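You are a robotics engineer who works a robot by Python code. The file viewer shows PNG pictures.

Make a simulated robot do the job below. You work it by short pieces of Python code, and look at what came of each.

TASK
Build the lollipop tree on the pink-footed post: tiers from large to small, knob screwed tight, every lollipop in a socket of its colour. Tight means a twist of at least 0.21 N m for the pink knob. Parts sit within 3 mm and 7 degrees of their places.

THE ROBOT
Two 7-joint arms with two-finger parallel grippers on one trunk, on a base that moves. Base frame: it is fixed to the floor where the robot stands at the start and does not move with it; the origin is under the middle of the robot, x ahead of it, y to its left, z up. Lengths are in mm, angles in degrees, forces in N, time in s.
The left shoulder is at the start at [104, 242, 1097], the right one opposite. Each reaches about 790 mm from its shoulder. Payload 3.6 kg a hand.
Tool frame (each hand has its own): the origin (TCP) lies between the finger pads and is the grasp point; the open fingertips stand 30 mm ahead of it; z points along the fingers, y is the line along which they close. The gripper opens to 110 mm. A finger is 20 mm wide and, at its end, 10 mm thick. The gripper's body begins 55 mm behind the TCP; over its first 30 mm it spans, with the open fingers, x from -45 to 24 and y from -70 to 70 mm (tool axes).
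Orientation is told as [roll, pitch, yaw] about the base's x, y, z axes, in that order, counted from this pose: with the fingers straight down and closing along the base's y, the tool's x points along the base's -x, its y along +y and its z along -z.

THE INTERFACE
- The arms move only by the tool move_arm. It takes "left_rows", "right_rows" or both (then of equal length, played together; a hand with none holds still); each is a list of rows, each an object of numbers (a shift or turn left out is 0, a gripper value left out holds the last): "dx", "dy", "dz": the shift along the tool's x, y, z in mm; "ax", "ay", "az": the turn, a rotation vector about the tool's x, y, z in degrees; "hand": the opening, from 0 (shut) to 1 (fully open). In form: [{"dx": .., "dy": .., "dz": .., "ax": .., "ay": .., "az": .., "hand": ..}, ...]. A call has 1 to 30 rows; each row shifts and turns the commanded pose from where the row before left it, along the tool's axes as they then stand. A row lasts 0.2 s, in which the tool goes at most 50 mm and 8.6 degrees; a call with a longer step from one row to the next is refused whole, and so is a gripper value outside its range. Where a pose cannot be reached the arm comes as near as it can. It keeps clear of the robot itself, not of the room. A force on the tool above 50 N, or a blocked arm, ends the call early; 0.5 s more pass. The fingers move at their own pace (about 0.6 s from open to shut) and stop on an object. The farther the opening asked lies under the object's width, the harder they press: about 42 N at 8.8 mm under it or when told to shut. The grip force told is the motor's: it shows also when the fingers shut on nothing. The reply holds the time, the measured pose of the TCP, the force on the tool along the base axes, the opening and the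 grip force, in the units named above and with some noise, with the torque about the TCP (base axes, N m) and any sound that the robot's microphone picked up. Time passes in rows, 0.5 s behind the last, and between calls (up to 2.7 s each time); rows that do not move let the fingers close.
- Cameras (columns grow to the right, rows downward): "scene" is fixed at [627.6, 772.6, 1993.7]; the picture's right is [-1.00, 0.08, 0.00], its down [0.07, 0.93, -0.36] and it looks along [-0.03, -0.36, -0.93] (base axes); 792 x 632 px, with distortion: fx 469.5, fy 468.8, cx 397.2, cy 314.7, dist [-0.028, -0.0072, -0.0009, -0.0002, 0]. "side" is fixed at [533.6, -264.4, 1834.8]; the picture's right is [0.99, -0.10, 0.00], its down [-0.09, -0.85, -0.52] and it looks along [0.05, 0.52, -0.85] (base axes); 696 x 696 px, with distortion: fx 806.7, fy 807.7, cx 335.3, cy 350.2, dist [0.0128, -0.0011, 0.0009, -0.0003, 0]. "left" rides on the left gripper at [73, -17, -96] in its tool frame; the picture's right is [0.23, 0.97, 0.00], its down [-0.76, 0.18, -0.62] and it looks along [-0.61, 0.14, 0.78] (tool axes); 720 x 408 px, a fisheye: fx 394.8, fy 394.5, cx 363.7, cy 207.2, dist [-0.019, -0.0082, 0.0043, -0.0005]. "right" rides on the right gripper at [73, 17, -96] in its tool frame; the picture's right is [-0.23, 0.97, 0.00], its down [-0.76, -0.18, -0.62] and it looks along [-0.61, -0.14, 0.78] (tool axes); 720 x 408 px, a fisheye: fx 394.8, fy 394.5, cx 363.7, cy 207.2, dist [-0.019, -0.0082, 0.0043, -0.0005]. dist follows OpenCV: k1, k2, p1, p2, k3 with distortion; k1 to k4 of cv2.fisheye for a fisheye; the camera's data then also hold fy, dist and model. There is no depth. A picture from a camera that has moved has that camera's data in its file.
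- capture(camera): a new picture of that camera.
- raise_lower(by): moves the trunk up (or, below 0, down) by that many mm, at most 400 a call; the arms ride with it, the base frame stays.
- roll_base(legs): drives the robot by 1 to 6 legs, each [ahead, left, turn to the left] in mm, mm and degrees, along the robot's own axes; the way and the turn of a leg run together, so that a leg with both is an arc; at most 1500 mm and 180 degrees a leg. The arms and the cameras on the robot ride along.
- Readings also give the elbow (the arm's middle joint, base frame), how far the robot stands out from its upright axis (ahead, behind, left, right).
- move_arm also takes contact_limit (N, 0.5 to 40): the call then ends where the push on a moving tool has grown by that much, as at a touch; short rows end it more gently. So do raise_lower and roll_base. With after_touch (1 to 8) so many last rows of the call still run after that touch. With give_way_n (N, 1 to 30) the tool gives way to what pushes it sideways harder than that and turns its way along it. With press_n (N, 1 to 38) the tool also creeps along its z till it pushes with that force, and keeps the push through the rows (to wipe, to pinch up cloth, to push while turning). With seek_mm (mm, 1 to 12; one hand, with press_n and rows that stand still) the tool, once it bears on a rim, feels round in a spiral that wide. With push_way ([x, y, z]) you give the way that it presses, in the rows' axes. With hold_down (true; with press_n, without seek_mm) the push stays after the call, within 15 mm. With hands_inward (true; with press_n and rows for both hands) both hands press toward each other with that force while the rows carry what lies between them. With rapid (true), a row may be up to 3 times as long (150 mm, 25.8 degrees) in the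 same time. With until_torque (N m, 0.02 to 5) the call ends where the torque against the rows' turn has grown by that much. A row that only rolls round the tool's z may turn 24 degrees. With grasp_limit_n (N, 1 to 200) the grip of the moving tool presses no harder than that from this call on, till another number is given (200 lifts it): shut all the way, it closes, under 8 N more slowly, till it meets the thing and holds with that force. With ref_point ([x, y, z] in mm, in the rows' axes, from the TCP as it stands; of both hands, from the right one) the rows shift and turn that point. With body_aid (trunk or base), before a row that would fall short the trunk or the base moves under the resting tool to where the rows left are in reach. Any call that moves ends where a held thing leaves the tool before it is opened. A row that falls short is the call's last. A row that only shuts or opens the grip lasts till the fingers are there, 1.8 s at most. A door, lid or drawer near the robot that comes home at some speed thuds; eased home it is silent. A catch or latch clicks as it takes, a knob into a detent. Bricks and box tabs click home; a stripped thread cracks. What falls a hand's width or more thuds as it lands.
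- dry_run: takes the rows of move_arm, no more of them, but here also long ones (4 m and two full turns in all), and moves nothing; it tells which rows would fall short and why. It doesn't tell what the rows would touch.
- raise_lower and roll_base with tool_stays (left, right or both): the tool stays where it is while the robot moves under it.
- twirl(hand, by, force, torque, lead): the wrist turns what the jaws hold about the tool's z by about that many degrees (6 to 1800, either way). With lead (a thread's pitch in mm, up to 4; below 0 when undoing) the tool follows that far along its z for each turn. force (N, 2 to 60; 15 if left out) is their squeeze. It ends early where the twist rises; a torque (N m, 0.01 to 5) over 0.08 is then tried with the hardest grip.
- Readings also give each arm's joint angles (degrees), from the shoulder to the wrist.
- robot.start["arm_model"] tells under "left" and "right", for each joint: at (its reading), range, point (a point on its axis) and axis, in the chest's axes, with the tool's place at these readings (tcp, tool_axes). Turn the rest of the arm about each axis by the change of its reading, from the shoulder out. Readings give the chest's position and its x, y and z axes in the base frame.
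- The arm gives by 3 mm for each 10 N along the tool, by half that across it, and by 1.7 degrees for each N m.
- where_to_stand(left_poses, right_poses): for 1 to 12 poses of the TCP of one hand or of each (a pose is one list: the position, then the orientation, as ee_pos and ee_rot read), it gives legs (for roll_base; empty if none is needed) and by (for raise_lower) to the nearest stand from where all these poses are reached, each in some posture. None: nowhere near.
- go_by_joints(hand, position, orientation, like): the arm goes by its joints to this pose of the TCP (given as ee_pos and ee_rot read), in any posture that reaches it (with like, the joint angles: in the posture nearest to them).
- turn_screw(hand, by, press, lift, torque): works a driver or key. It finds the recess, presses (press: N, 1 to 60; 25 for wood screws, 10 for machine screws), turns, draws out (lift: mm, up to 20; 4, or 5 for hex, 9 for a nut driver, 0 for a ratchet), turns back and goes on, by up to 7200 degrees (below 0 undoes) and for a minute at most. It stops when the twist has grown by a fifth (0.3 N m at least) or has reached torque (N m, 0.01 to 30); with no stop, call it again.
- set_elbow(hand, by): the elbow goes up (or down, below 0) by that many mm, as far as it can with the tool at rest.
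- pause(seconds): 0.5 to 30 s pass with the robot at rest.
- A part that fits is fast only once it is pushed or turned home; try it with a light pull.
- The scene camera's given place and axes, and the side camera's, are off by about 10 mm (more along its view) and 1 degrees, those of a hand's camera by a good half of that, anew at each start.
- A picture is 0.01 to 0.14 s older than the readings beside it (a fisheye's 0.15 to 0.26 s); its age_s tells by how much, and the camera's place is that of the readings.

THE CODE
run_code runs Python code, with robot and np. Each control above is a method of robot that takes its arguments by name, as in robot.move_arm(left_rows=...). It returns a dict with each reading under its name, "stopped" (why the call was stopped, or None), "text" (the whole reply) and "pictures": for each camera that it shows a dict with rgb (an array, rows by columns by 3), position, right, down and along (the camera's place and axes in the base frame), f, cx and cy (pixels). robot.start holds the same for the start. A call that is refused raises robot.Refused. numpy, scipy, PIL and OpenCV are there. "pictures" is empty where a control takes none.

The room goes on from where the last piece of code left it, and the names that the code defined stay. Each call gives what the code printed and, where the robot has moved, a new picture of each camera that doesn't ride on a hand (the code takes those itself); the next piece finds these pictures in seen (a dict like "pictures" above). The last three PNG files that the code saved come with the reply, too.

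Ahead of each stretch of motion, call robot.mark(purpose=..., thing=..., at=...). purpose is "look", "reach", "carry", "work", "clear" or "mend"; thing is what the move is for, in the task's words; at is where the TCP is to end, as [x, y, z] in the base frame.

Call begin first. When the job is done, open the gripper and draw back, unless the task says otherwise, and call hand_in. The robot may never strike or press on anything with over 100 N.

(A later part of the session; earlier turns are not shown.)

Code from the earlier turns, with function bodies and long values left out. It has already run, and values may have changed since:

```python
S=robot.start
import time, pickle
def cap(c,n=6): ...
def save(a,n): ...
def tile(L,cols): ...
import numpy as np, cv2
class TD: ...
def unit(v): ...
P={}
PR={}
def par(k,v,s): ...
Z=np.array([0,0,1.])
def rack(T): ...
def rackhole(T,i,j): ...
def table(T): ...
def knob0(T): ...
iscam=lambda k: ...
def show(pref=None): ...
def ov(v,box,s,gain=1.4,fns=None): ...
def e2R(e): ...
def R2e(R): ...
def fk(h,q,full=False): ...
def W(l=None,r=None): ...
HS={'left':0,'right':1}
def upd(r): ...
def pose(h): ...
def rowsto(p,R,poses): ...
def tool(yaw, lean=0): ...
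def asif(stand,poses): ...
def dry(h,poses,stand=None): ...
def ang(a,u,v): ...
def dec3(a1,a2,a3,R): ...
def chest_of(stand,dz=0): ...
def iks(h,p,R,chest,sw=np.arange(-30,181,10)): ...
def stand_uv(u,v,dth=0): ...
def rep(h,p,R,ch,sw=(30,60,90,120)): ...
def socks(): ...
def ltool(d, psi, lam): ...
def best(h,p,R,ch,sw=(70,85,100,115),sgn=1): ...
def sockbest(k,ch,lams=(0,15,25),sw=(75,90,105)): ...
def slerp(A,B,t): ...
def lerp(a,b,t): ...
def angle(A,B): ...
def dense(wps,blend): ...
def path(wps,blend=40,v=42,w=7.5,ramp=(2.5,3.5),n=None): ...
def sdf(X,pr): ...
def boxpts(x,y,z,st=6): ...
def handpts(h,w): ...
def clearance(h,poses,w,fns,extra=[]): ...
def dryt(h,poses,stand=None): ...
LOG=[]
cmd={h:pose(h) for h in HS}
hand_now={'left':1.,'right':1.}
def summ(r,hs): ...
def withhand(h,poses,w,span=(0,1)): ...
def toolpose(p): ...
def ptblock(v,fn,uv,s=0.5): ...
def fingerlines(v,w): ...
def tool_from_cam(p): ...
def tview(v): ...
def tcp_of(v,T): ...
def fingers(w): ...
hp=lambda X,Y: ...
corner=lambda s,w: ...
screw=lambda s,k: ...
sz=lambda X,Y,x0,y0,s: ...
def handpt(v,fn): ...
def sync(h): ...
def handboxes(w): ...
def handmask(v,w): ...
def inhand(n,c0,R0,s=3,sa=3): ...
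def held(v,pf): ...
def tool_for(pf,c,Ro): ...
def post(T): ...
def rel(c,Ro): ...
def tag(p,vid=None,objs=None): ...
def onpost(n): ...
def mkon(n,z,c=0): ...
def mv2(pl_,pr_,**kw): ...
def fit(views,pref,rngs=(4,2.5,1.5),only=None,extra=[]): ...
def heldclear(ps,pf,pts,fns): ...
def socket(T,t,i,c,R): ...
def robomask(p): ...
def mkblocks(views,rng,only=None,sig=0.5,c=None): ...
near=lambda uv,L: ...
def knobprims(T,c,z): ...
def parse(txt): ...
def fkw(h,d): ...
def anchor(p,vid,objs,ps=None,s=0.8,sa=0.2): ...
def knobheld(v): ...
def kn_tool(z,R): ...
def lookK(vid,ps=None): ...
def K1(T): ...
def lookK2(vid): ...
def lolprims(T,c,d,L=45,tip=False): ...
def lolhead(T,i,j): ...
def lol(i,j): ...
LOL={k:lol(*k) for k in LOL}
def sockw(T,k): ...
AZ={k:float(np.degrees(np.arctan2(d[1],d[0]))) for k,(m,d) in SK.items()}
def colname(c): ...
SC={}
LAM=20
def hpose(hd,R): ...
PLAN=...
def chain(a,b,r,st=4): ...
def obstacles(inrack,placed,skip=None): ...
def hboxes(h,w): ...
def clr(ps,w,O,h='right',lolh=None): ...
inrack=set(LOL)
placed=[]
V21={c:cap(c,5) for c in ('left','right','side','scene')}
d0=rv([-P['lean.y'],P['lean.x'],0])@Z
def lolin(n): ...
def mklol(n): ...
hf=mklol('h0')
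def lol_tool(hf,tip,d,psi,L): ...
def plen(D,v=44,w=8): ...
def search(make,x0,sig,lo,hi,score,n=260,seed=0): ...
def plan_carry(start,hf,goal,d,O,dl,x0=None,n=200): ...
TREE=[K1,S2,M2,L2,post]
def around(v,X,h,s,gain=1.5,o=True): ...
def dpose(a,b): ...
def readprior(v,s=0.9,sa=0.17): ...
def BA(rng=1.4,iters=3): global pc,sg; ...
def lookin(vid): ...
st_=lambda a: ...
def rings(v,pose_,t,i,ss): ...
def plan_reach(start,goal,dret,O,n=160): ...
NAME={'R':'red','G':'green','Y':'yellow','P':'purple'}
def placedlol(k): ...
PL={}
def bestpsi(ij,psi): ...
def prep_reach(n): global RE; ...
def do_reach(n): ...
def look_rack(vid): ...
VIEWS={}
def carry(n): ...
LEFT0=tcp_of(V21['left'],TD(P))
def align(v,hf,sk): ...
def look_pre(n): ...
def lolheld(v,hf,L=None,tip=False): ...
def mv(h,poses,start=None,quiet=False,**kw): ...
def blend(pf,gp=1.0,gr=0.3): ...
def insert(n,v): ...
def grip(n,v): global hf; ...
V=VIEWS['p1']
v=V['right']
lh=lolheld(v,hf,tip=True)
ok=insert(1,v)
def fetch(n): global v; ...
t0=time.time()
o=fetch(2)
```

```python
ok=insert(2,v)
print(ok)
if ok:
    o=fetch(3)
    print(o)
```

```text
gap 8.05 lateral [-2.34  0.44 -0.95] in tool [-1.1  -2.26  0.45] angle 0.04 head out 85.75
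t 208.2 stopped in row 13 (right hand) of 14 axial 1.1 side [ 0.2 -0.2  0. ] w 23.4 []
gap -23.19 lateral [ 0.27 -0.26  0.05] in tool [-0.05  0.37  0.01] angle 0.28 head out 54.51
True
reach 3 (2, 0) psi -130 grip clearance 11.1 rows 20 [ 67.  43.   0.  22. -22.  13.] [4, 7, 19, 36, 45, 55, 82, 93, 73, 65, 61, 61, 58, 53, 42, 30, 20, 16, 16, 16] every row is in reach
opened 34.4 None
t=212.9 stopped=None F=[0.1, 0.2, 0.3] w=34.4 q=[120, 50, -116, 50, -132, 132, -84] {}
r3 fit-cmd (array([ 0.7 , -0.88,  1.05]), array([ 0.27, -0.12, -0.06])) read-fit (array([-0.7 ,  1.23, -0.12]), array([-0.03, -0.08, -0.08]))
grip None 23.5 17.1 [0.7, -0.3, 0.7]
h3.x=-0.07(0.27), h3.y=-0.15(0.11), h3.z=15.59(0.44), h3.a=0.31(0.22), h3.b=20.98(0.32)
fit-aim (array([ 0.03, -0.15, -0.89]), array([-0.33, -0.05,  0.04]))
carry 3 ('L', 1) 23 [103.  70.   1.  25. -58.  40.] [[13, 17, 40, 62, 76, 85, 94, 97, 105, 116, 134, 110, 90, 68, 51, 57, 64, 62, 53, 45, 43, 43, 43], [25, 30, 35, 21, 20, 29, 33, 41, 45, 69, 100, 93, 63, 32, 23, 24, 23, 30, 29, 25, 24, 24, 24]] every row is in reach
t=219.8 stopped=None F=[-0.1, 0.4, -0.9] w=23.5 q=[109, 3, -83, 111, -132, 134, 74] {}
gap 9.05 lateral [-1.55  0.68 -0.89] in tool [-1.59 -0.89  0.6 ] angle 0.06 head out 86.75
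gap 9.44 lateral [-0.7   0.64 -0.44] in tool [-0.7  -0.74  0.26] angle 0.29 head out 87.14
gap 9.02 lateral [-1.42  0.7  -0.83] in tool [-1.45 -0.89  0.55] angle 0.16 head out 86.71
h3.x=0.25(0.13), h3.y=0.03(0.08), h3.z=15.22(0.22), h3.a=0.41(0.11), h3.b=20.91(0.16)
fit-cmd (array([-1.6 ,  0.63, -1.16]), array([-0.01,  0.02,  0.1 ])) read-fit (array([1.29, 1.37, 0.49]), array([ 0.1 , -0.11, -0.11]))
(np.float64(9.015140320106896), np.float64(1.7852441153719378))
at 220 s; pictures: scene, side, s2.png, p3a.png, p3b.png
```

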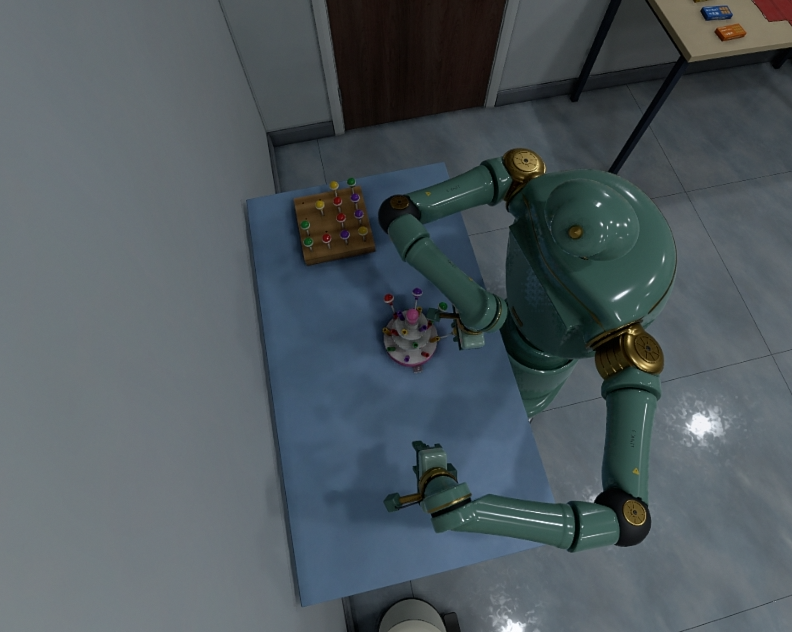

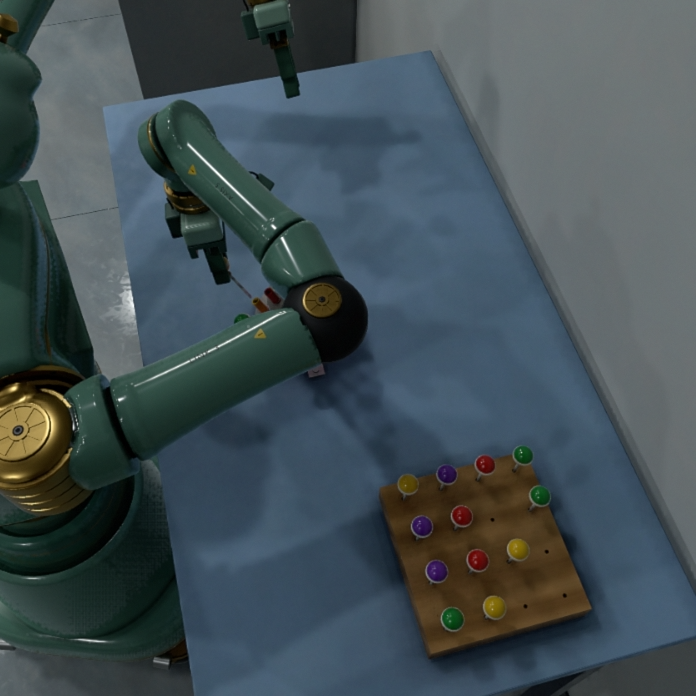

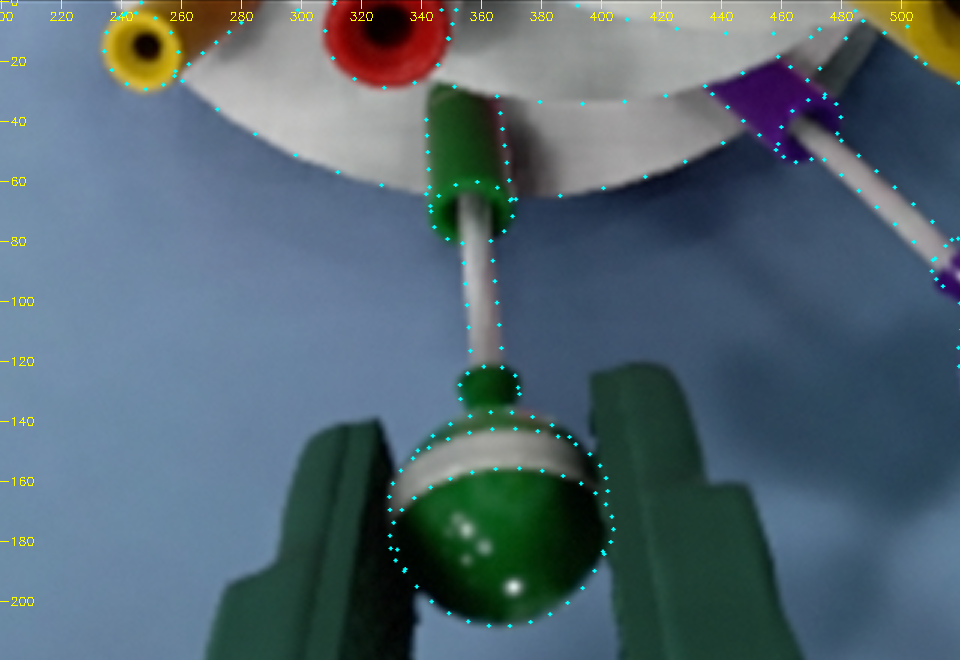

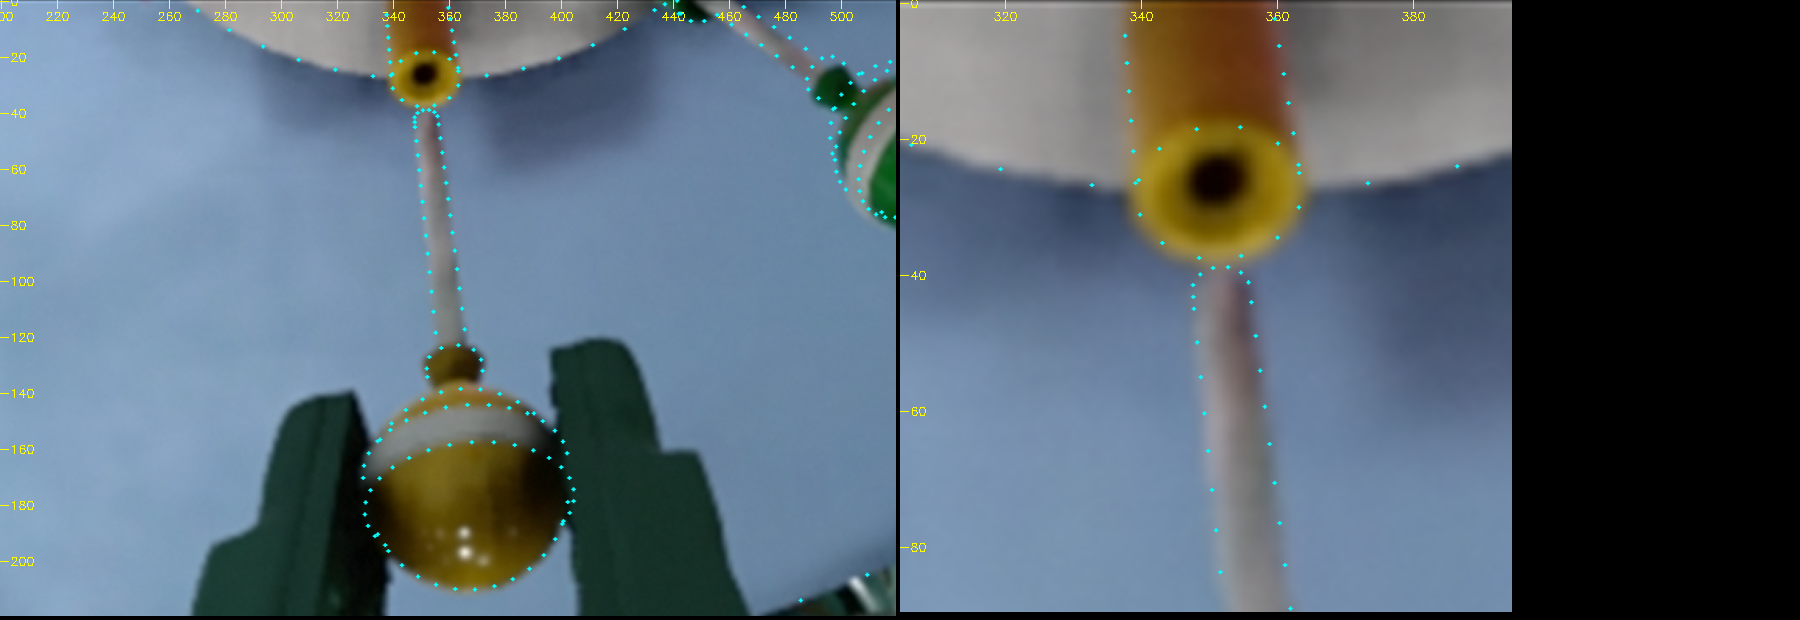

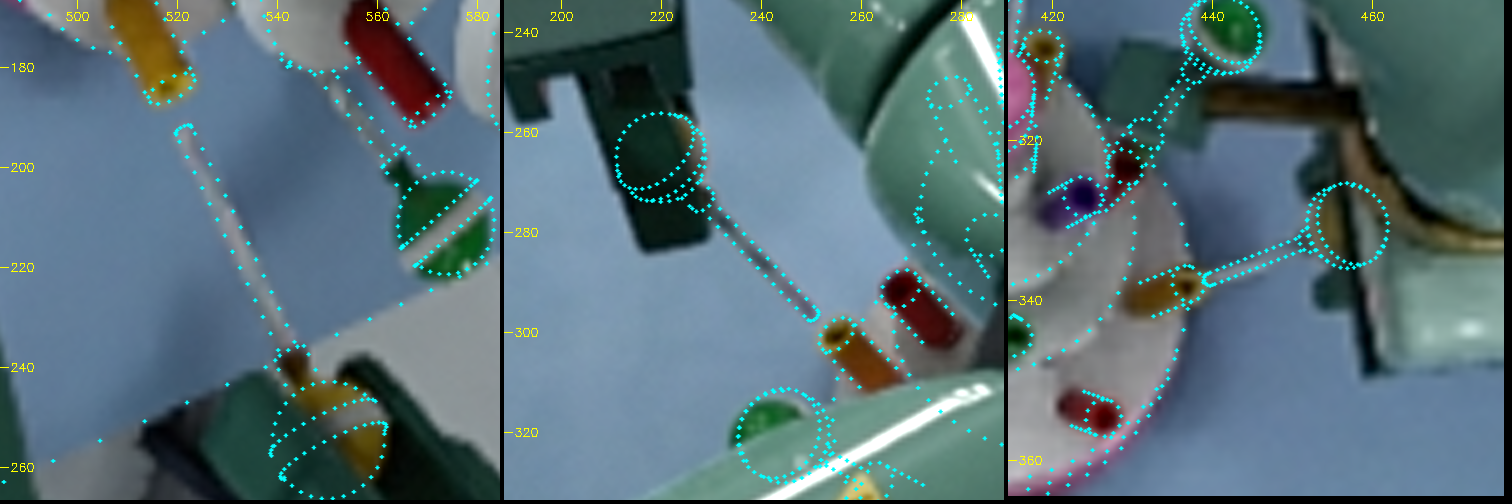

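```python
ok=insert(3,v)
print(ok)
if ok:
    o=fetch(4)
    print(o)
```

```text
gap 9.02 lateral [-1.42  0.7  -0.83] in tool [-1.45 -0.89  0.55] angle 0.16 head out 86.71
t 223.1 stopped in row 14 (right hand) of 14 axial 2.3 side [-0.2 -0.4 -0.1] w 23.5 []
gap -23.4 lateral [ 0.61 -0.55  0.39] in tool [ 0.61  0.63 -0.22] angle 0.35 head out 54.3
True
reach 4 (1, 1) psi -222 grip clearance 6.2 rows 20 [ 69.  42.   1. -12.  -7.  16.] [4, 6, 20, 34, 21, 31, 46, 61, 91, 96, 75, 63, 59, 52, 46, 31, 20, 16, 16, 16] every row is in reach
opened 34.7 None
t=228.0 stopped=None F=[0.7, 0.2, 0.0] w=34.7 q=[106, 66, -86, 68, -123, 136, 14] {}
r4 fit-cmd (array([ 0.41, -2.34,  1.3 ]), array([-0.14, -0.07,  0.02])) read-fit (array([0.09, 1.51, 1.31]), array([ 0.01, -0.03, -0.15]))
grip None 23.5 16.9 [1.3, 0.2, 1.1]
h4.x=-0.12(0.25), h4.y=-0.12(0.09), h4.z=15.67(0.42), h4.a=-0.95(0.19), h4.b=20.50(0.31)
fit-aim (array([ 0.14,  0.16, -0.46]), array([ 0.27, -0.25, -0.02]))
carry 4 ('L', 0) 23 [120.  41.   1. -76. -74.  61.] [[11, 15, 35, 63, 77, 91, 97, 112, 136, 127, 106, 89, 66, 53, 43, 37, 44, 54, 51, 45, 42, 42, 42], [24, 29, 34, 27, 24, 32, 37, 56, 86, 120, 88, 60, 41, 41, 28, 23, 23, 29, 27, 25, 24, 24, 24]] every row is in reach
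t=234.6 stopped=None F=[0.4, 0.2, -0.3] w=23.5 q=[109, -4, -84, 87, -132, 131, 112] {}
gap 9.21 lateral [-0.58  1.25 -0.73] in tool [-1.41 -0.38  0.54] angle 0.13 head out 86.91
gap 9.39 lateral [ 0.17  0.62 -0.23] in tool [-0.39 -0.54  0.15] angle 0.63 head out 87.08
gap 9.11 lateral [-0.3   1.54 -0.79] in tool [-1.47 -0.79  0.56] angle 0.11 head out 86.81
h4.x=-0.27(0.12), h4.y=-0.20(0.08), h4.z=15.91(0.21), h4.a=-0.73(0.11), h4.b=20.60(0.15)
fit-cmd (array([-0.44,  1.46, -0.47]), array([-0.  ,  0.  , -0.29])) read-fit (array([ 2.43, -1.03, -0.38]), array([ 0.03, -0.11, -0.14]))
(np.float64(9.11200251108984), np.float64(1.7582151310903358))
at 235 s; pictures: scene, side, s3.png, p4a.png, p4b.png
```

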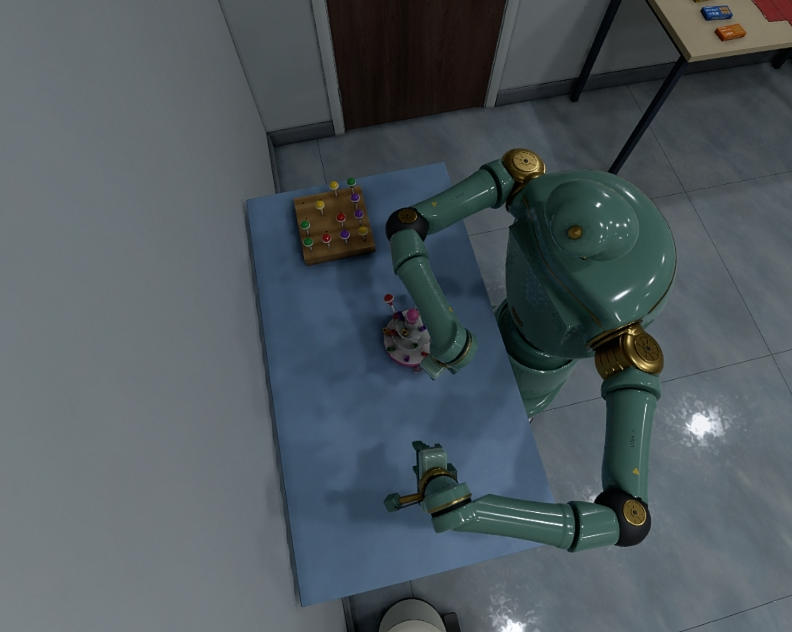

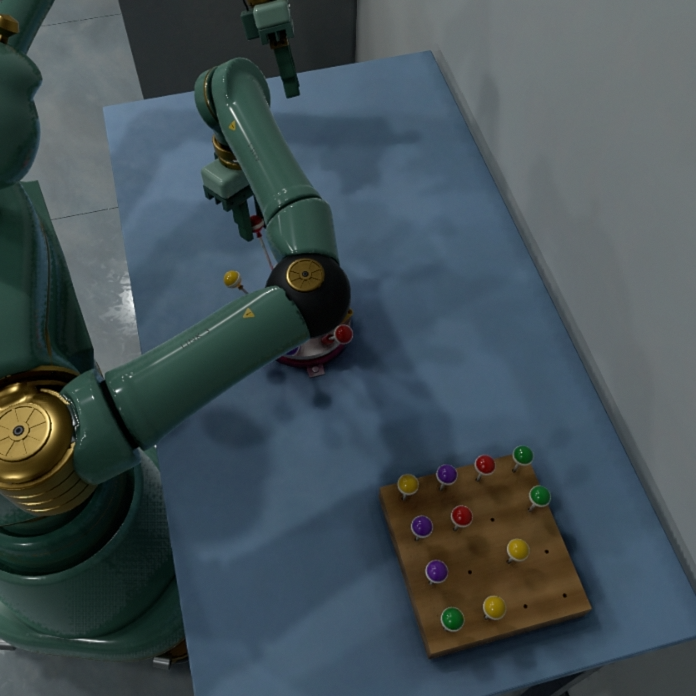

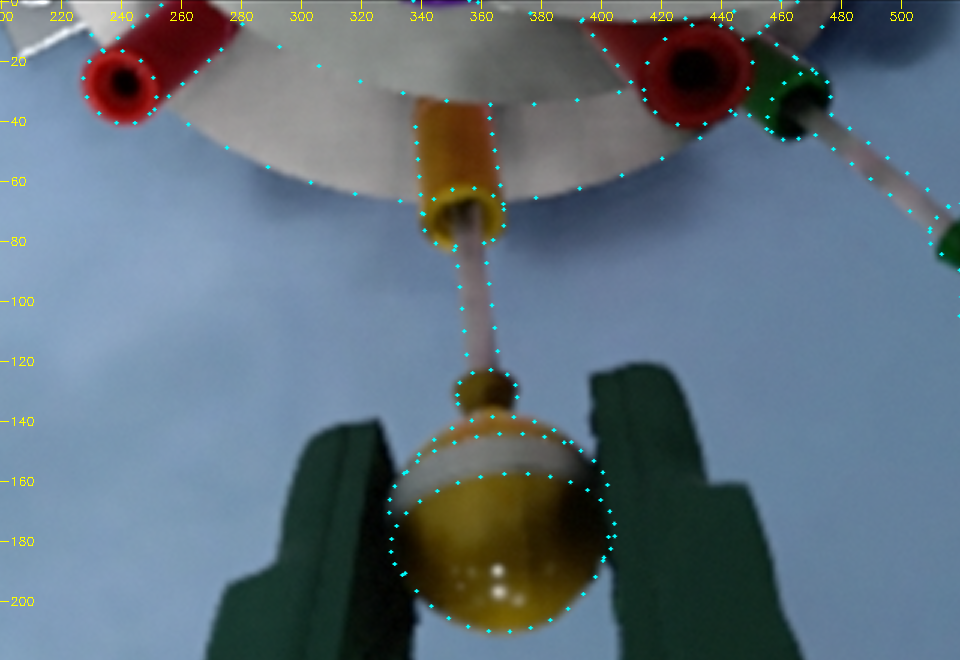

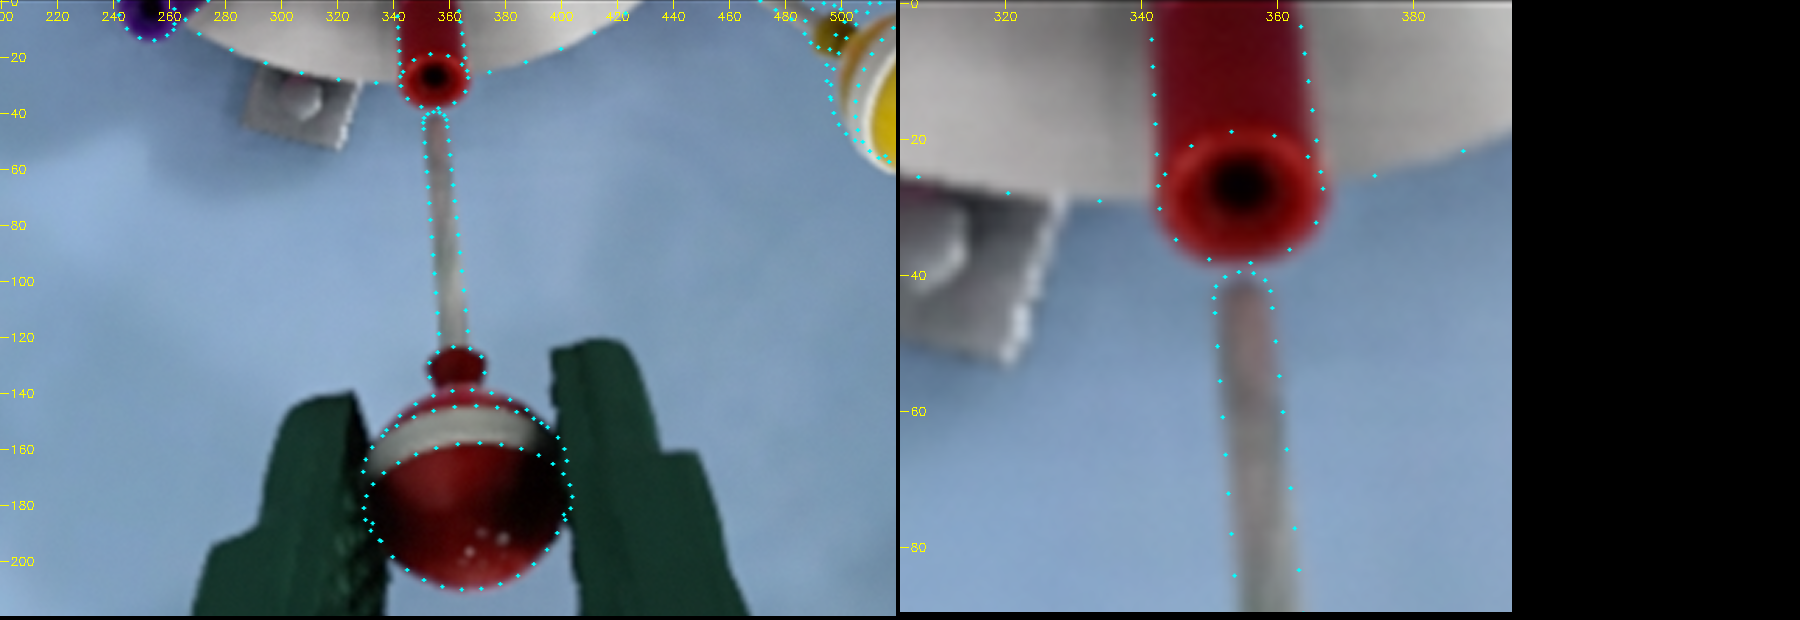

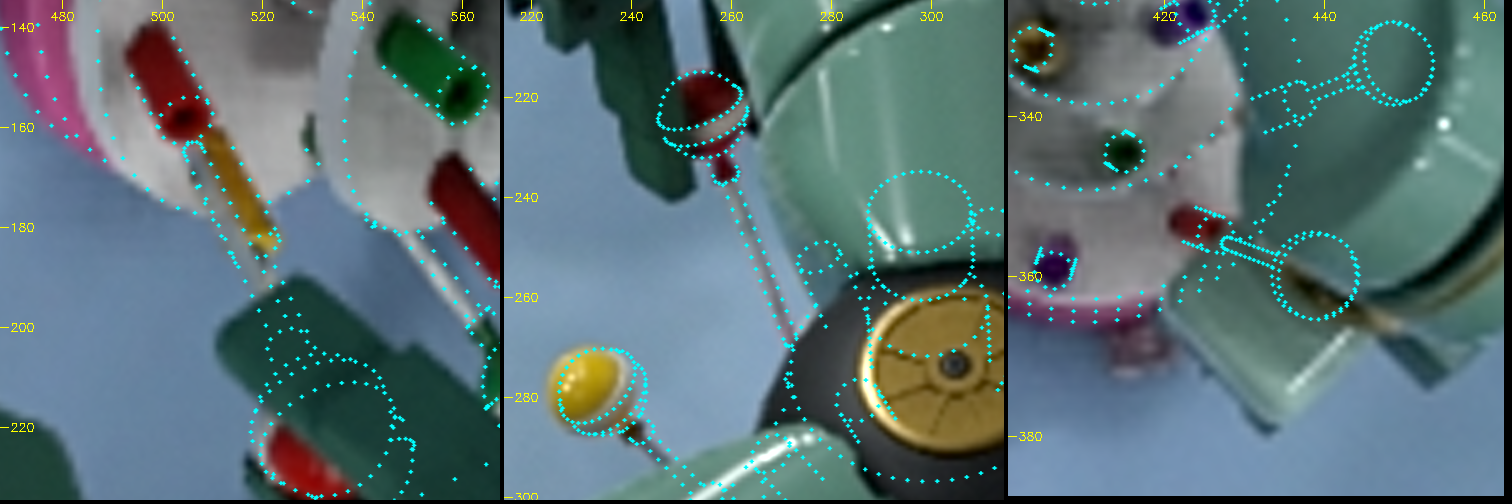

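```python
ok=insert(4,v)
print(ok)
if ok:
    o=fetch(5)
    print(o)
```

```text
gap 9.11 lateral [-0.3   1.54 -0.79] in tool [-1.47 -0.79  0.56] angle 0.11 head out 86.81
t 237.9 stopped in row 14 (right hand) of 14 axial -1.0 side [-1.1  0.1 -0.4] w 23.5 []
gap -23.64 lateral [0.51 0.21 0.05] in tool [ 0.18 -0.52 -0.06] angle 0.18 head out 54.06
True
reach 5 (0, 1) psi -255 grip clearance 28.9 rows 22 [ 99.  55.   1. -98.   0.  37.] [4, 6, 28, 43, 27, 18, 37, 57, 87, 101, 123, 131, 105, 88, 76, 63, 48, 31, 20, 16, 16, 16] every row is in reach
opened 34.6 None
t=243.1 stopped=None F=[0.5, -0.5, -0.2] w=34.6 q=[86, 83, -63, 91, -111, 119, 63] {}
r5 fit-cmd (array([ 0.18, -1.3 , -0.57]), array([ 0.05, -0.09,  0.2 ])) read-fit (array([1.43, 0.89, 0.37]), array([-0.06, -0.11, -0.16]))
grip None 23.6 16.9 [0.7, -0.1, -0.1]
h5.x=-0.53(0.29), h5.y=-0.01(0.10), h5.z=16.23(0.46), h5.a=-0.86(0.25), h5.b=20.65(0.46)
fit-aim (array([ 0.87, -0.34, -0.32]), array([-0.02, -0.15, -0.35]))
carry 5 ('L', 7) 22 [113.  56.   1.  87. -19.  53.] [[28, 30, 48, 72, 84, 99, 105, 121, 144, 135, 117, 93, 68, 53, 38, 37, 55, 56, 46, 44, 44, 44], [29, 34, 39, 26, 24, 46, 45, 63, 92, 119, 91, 67, 55, 46, 22, 28, 31, 28, 25, 24, 24, 24]] every row is in reach
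t=249.8 stopped=None F=[-0.3, -0.4, 0.3] w=23.6 q=[106, -6, -82, 60, -133, 135, 117] {}
gap 9.35 lateral [ 0.39  0.11 -0.11] in tool [-0.06 -0.42  0.03] angle 0.16 head out 87.05
gap 9.72 lateral [ 0.47  0.23 -0.18] in tool [-0.18 -0.52  0.08] angle 0.1 head out 87.42
gap 9.32 lateral [ 0.12  0.66 -0.36] in tool [-0.66 -0.27  0.25] angle 0.23 head out 87.02
h5.x=-0.51(0.15), h5.y=-0.12(0.08), h5.z=15.86(0.25), h5.a=-0.94(0.10), h5.b=20.31(0.15)
fit-cmd (array([-0.06,  0.51, -0.26]), array([-0.11, -0.21, -0.1 ])) read-fit (array([ 2.58, -0.87,  0.41]), array([-0.06, -0.02, -0.09]))
(np.float64(9.323618428559158), np.float64(0.7591168107583118))
at 250 s; pictures: scene, side, s4.png, p5a.png, p5b.png
```

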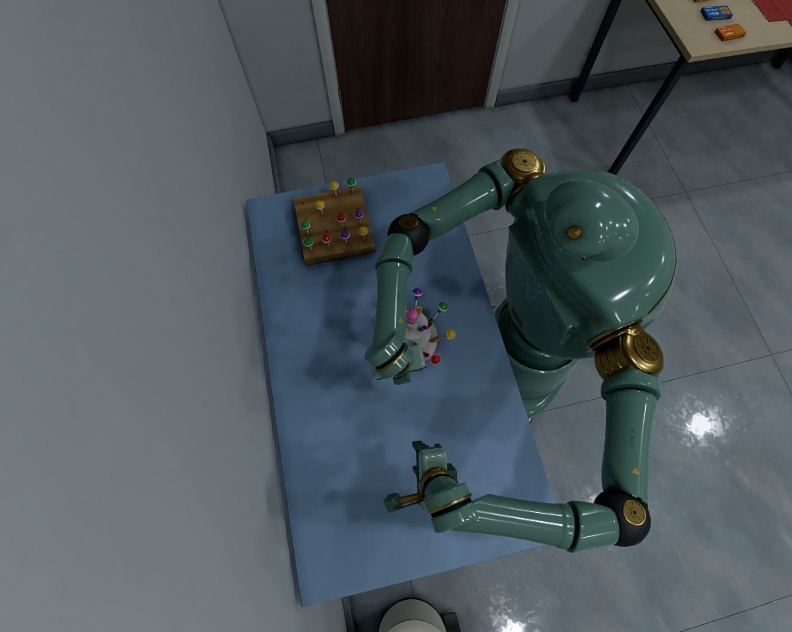

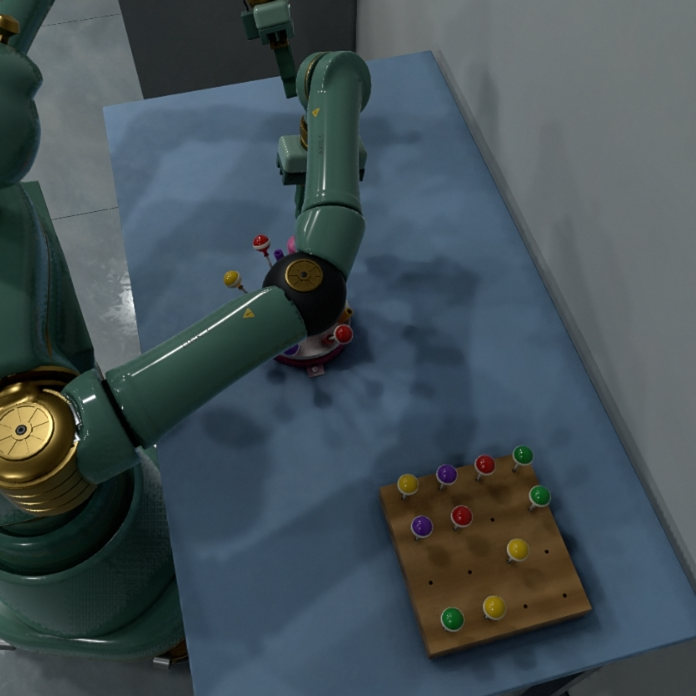

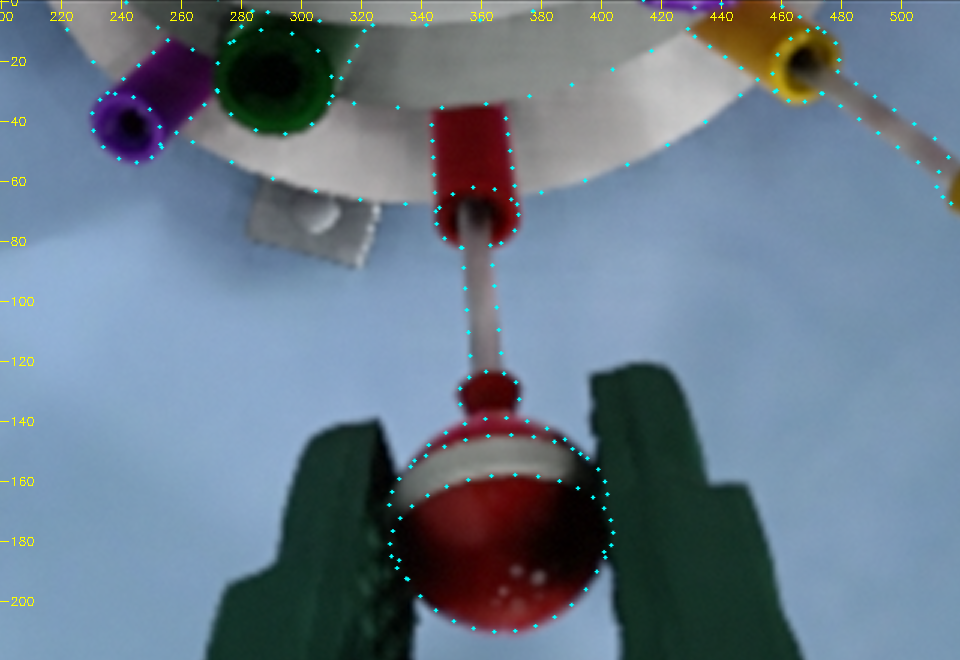

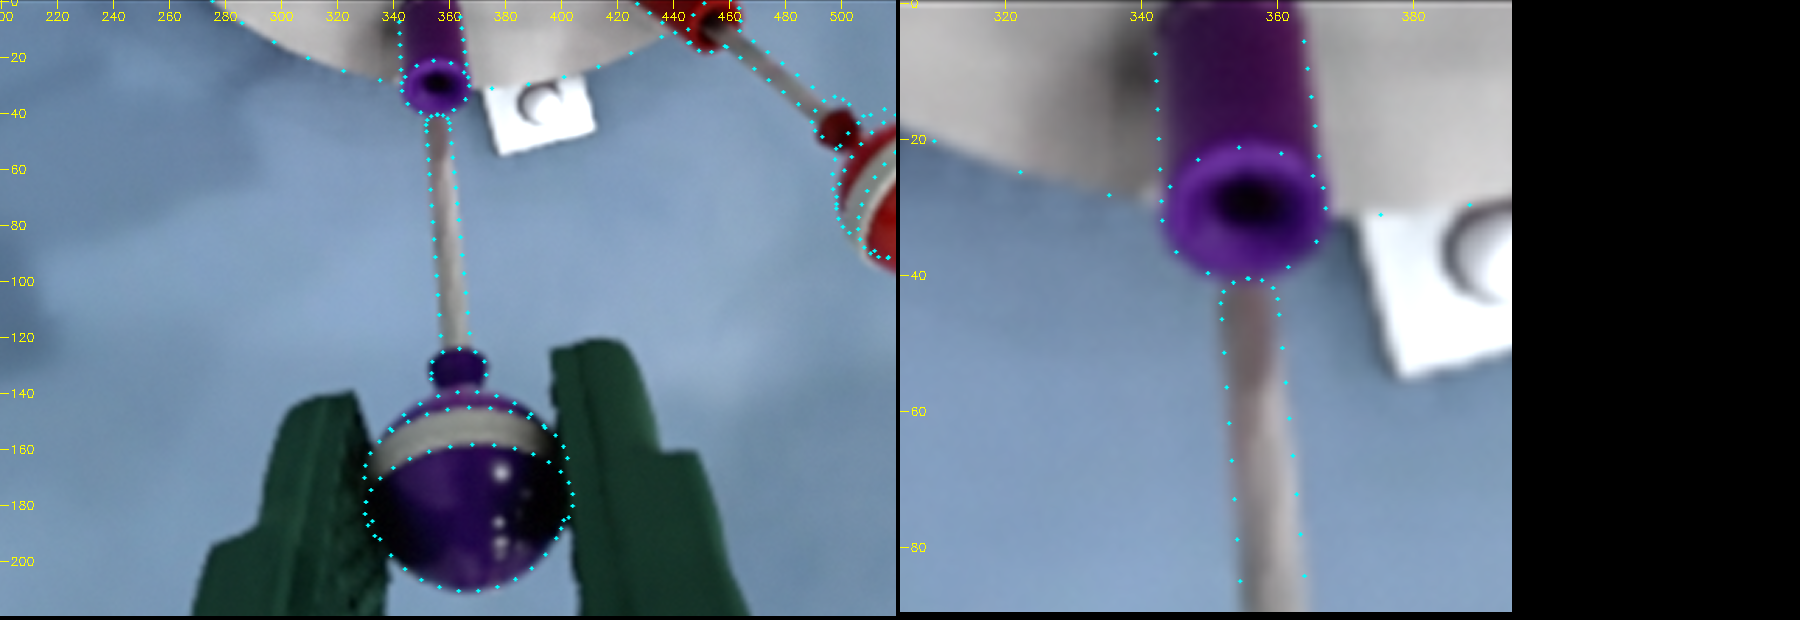

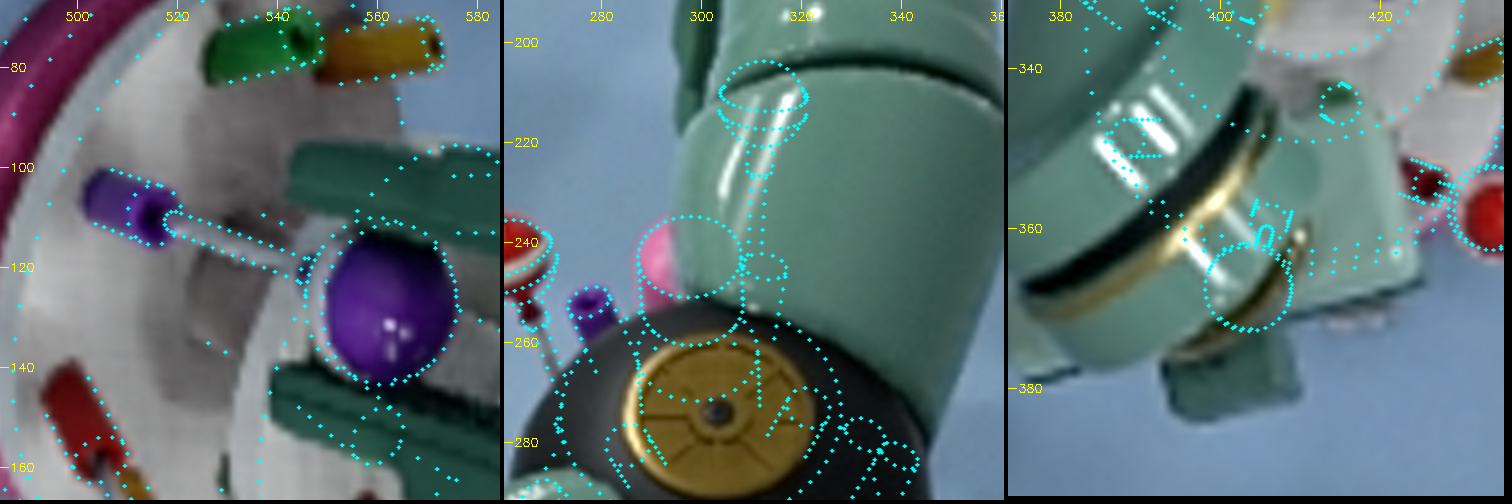

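```python
ok=insert(5,v)
print(ok)
if ok:
    o=fetch(6)
    print(o)
```

```text
gap 9.32 lateral [ 0.12  0.66 -0.36] in tool [-0.66 -0.27  0.25] angle 0.23 head out 87.02
t 253.1 stopped in row 14 (right hand) of 14 axial 1.4 side [-0.4  0.8 -0.3] w 23.6 []
gap -23.26 lateral [ 0.19  0.65 -0.36] in tool [-0.65 -0.33  0.25] angle 0.29 head out 54.44
True
reach 6 (3, 2) psi -280 grip clearance 24.9 rows 19 [ 68.  43.   0.  44. -21.   3.] [4, 7, 24, 19, 33, 52, 72, 86, 107, 115, 82, 58, 51, 44, 31, 20, 16, 16, 16] every row is in reach
opened 34.7 None
t=258.4 stopped=None F=[0.0, 0.1, 0.1] w=34.7 q=[97, 56, -67, 62, -121, 114, 86] {}
r6 fit-cmd (array([ 1.51, -0.17, -0.51]), array([ 0.04, -0.07, -0.06])) read-fit (array([ 0.91, -0.26,  0.68]), array([ 0.04,  0.11, -0.06]))
grip None 23.3 16.7 [-1.1, 1.1, 0.0]
h6.x=0.42(0.28), h6.y=-0.08(0.11), h6.z=16.67(0.43), h6.a=0.58(0.25), h6.b=20.48(0.48)
fit-aim (array([-0.19,  0.33,  0.38]), array([ 0.15,  0.05, -0.13]))
carry 6 ('L', 6) 19 [121.  36.   1.  36. -56.  36.] [[25, 28, 46, 72, 83, 91, 106, 130, 148, 127, 113, 90, 78, 62, 55, 47, 44, 44, 44], [30, 34, 40, 29, 23, 42, 67, 99, 128, 99, 78, 72, 47, 37, 29, 25, 25, 25, 25]] every row is in reach
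t=264.2 stopped=None F=[-0.5, -0.3, 0.7] w=23.3 q=[100, 6, -71, 56, -130, 133, 124] {}
gap 9.06 lateral [-2.05  1.01  0.67] in tool [-0.55  2.31  0.23] angle 0.24 head out 86.76
gap 9.41 lateral [-2.56 -0.18  1.23] in tool [ 0.7   2.75 -0.24] angle 0.51 head out 87.11
gap 9.73 lateral [-2.5  -0.33  1.25] in tool [ 0.83  2.68 -0.29] angle 0.47 head out 87.42
h6.x=0.79(0.10), h6.y=-0.12(0.08), h6.z=16.04(0.16), h6.a=0.23(0.10), h6.b=21.07(0.12)
fit-cmd (array([-2.21,  0.78,  1.09]), array([ 0.04, -0.24, -0.16])) read-fit (array([ 2.16,  0.7 , -0.3 ]), array([-0.02,  0.07, -0.04]))
(np.float64(9.72618083909116), np.float64(2.8185445213901086))
at 264 s; pictures: scene, side, s5.png, p6a.png, p6b.png
```

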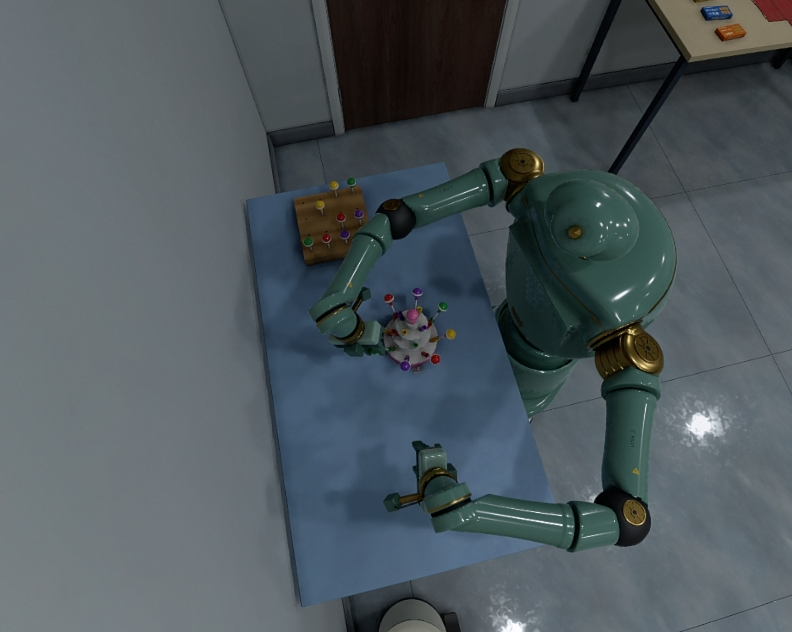

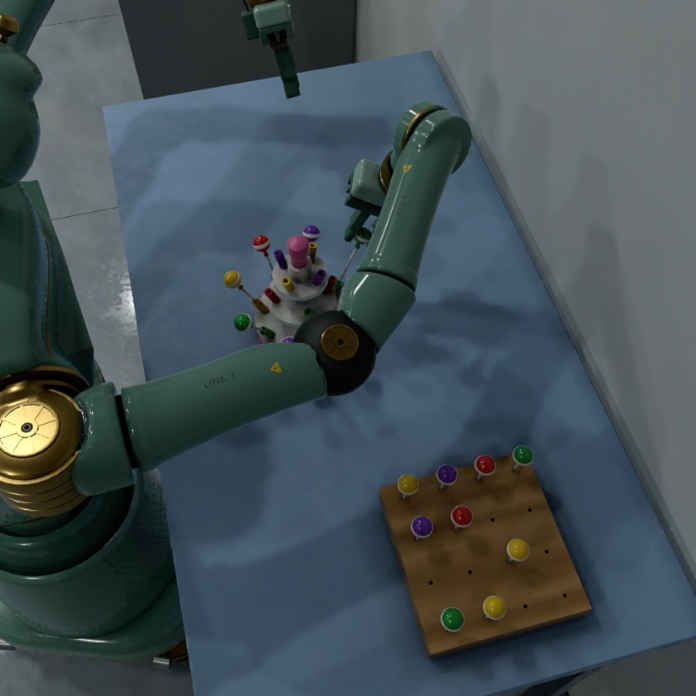

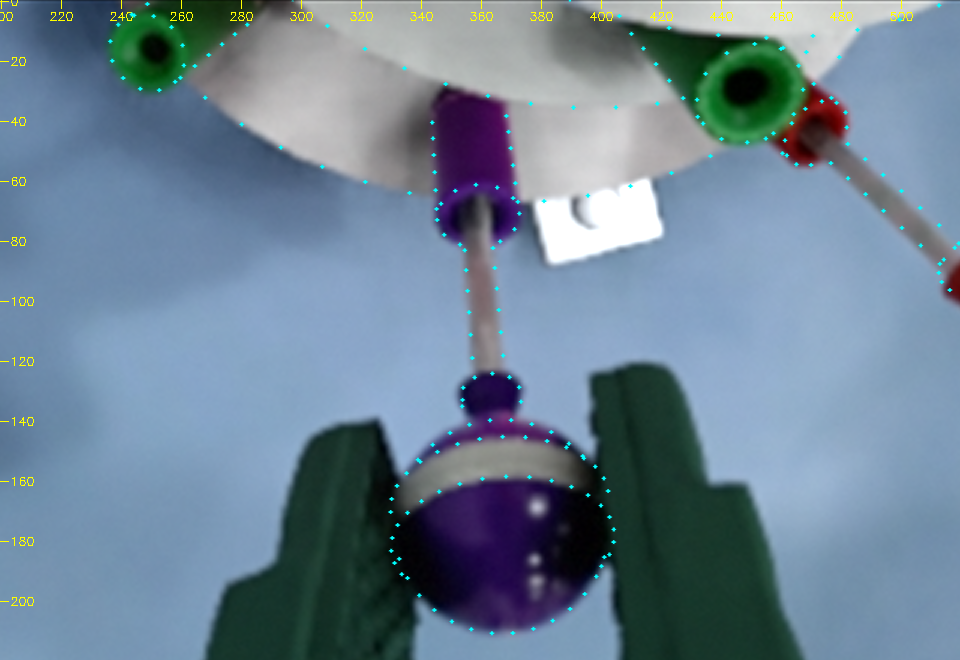

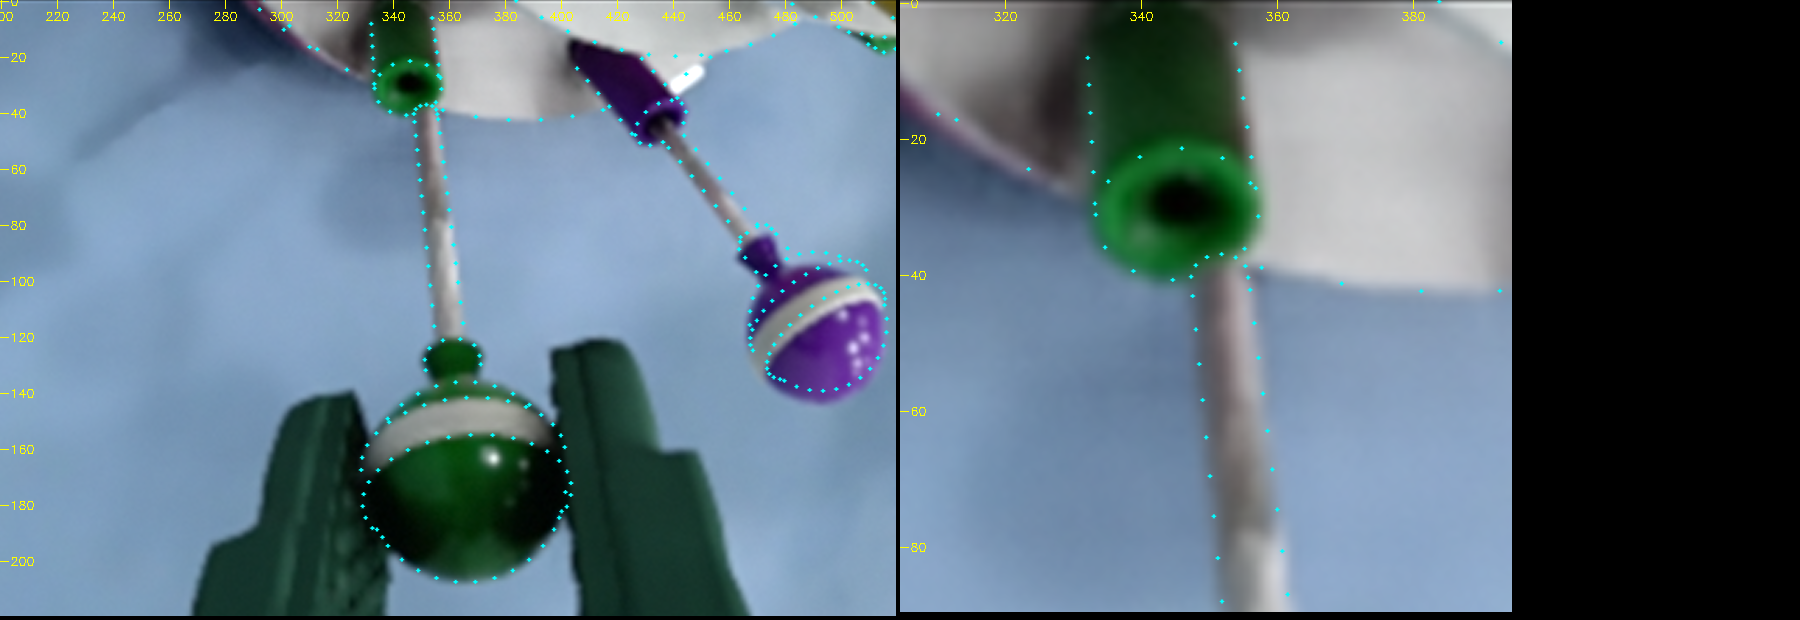

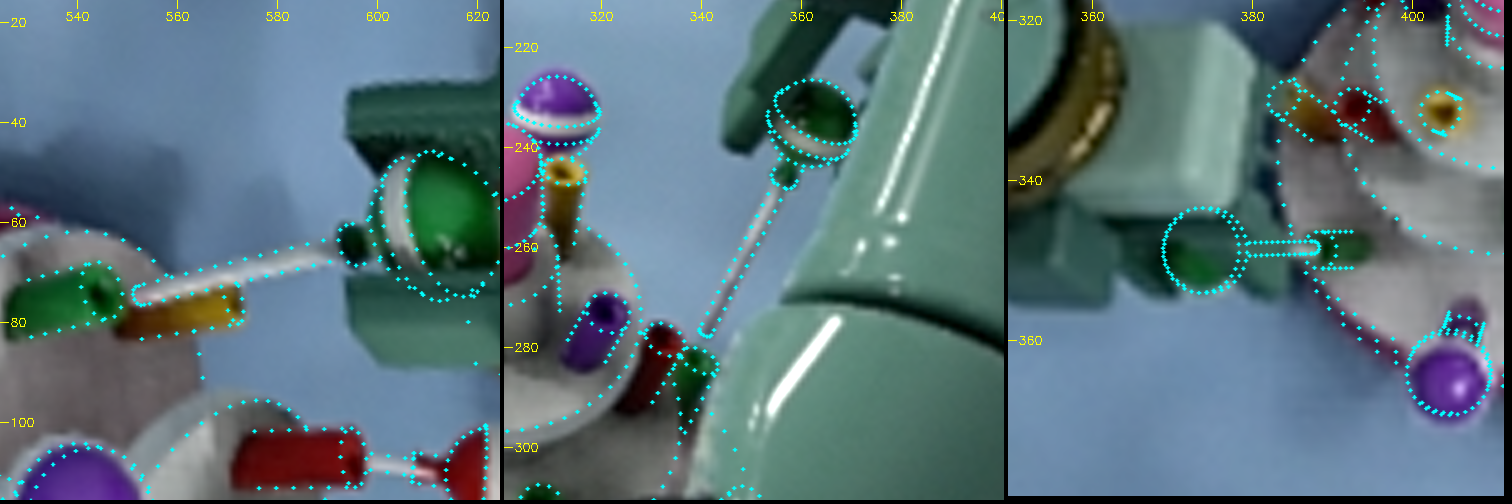

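```python
ok=insert(6,v)
print(ok)
if ok:
    o=fetch(7)
    print(o)
```

```text
gap 9.73 lateral [-2.5  -0.33  1.25] in tool [ 0.83  2.68 -0.29] angle 0.47 head out 87.42
t 267.4 stopped in row 13 (right hand) of 14 axial -0.2 side [ 0.8 -0.6 -0.2] w 23.3 []
gap -22.63 lateral [-0.26  0.07  0.1 ] in tool [-0.01  0.29  0.01] angle 0.36 head out 55.07
True
reach 7 (1, 0) psi -265 grip clearance 7.5 rows 20 [ 57.  45.   0.  11. -12.  13.] [4, 7, 23, 47, 59, 63, 76, 100, 89, 65, 57, 60, 61, 53, 46, 31, 20, 16, 16, 16] every row is in reach
opened 34.7 None
t=272.4 stopped=None F=[-0.2, -1.0, -0.1] w=34.7 q=[97, 76, -73, 70, -115, 121, 58] {}
r7 fit-cmd (array([ 2.35, -1.07, -2.15]), array([ 0.07,  0.07, -0.05])) read-fit (array([0.26, 0.57, 1.08]), array([-0.11, -0.04, -0.07]))
grip None 23.6 17.4 [0.2, 0.2, 0.3]
h7.x=1.86(0.30), h7.y=-0.03(0.13), h7.z=15.55(0.51), h7.a=0.54(0.27), h7.b=19.96(0.39)
fit-aim (array([-0.35,  0.41,  1.52]), array([-0.02,  0.06, -0.01]))
carry 7 ('L', 5) 19 [ 87.  32.   0. -17.  38.  52.] [[14, 15, 33, 61, 71, 76, 86, 87, 101, 123, 111, 87, 67, 59, 54, 47, 44, 44, 44], [24, 29, 35, 38, 35, 16, 29, 36, 66, 102, 75, 44, 30, 40, 31, 25, 25, 25, 25]] every row is in reach
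t=278.1 stopped=None F=[-1.9, -0.5, 0.0] w=23.6 q=[88, 28, -60, 75, -111, 120, 112] {}
gap 9.56 lateral [-3.61  0.9   2.02] in tool [-1.49  3.91  0.58] angle 0.24 head out 87.26
gap 9.11 lateral [-3.73 -0.03  1.96] in tool [-0.63  4.16  0.27] angle 1.01 head out 86.8
gap 8.61 lateral [-3.76  0.48  2.04] in tool [-1.12  4.13  0.45] angle 1.15 head out 86.3
h7.x=1.42(0.09), h7.y=-0.01(0.07), h7.z=16.77(0.13), h7.a=0.42(0.10), h7.b=20.86(0.14)
fit-cmd (array([-3.23,  1.24,  2.57]), array([-0.12,  0.03,  0.31])) read-fit (array([ 1.66, -0.84, -0.61]), array([ 0.08,  0.05, -0.23]))
(np.float64(8.614029426962801), np.float64(4.3045913806323))
at 278 s; pictures: scene, side, s6.png, p7a.png, p7b.png
```

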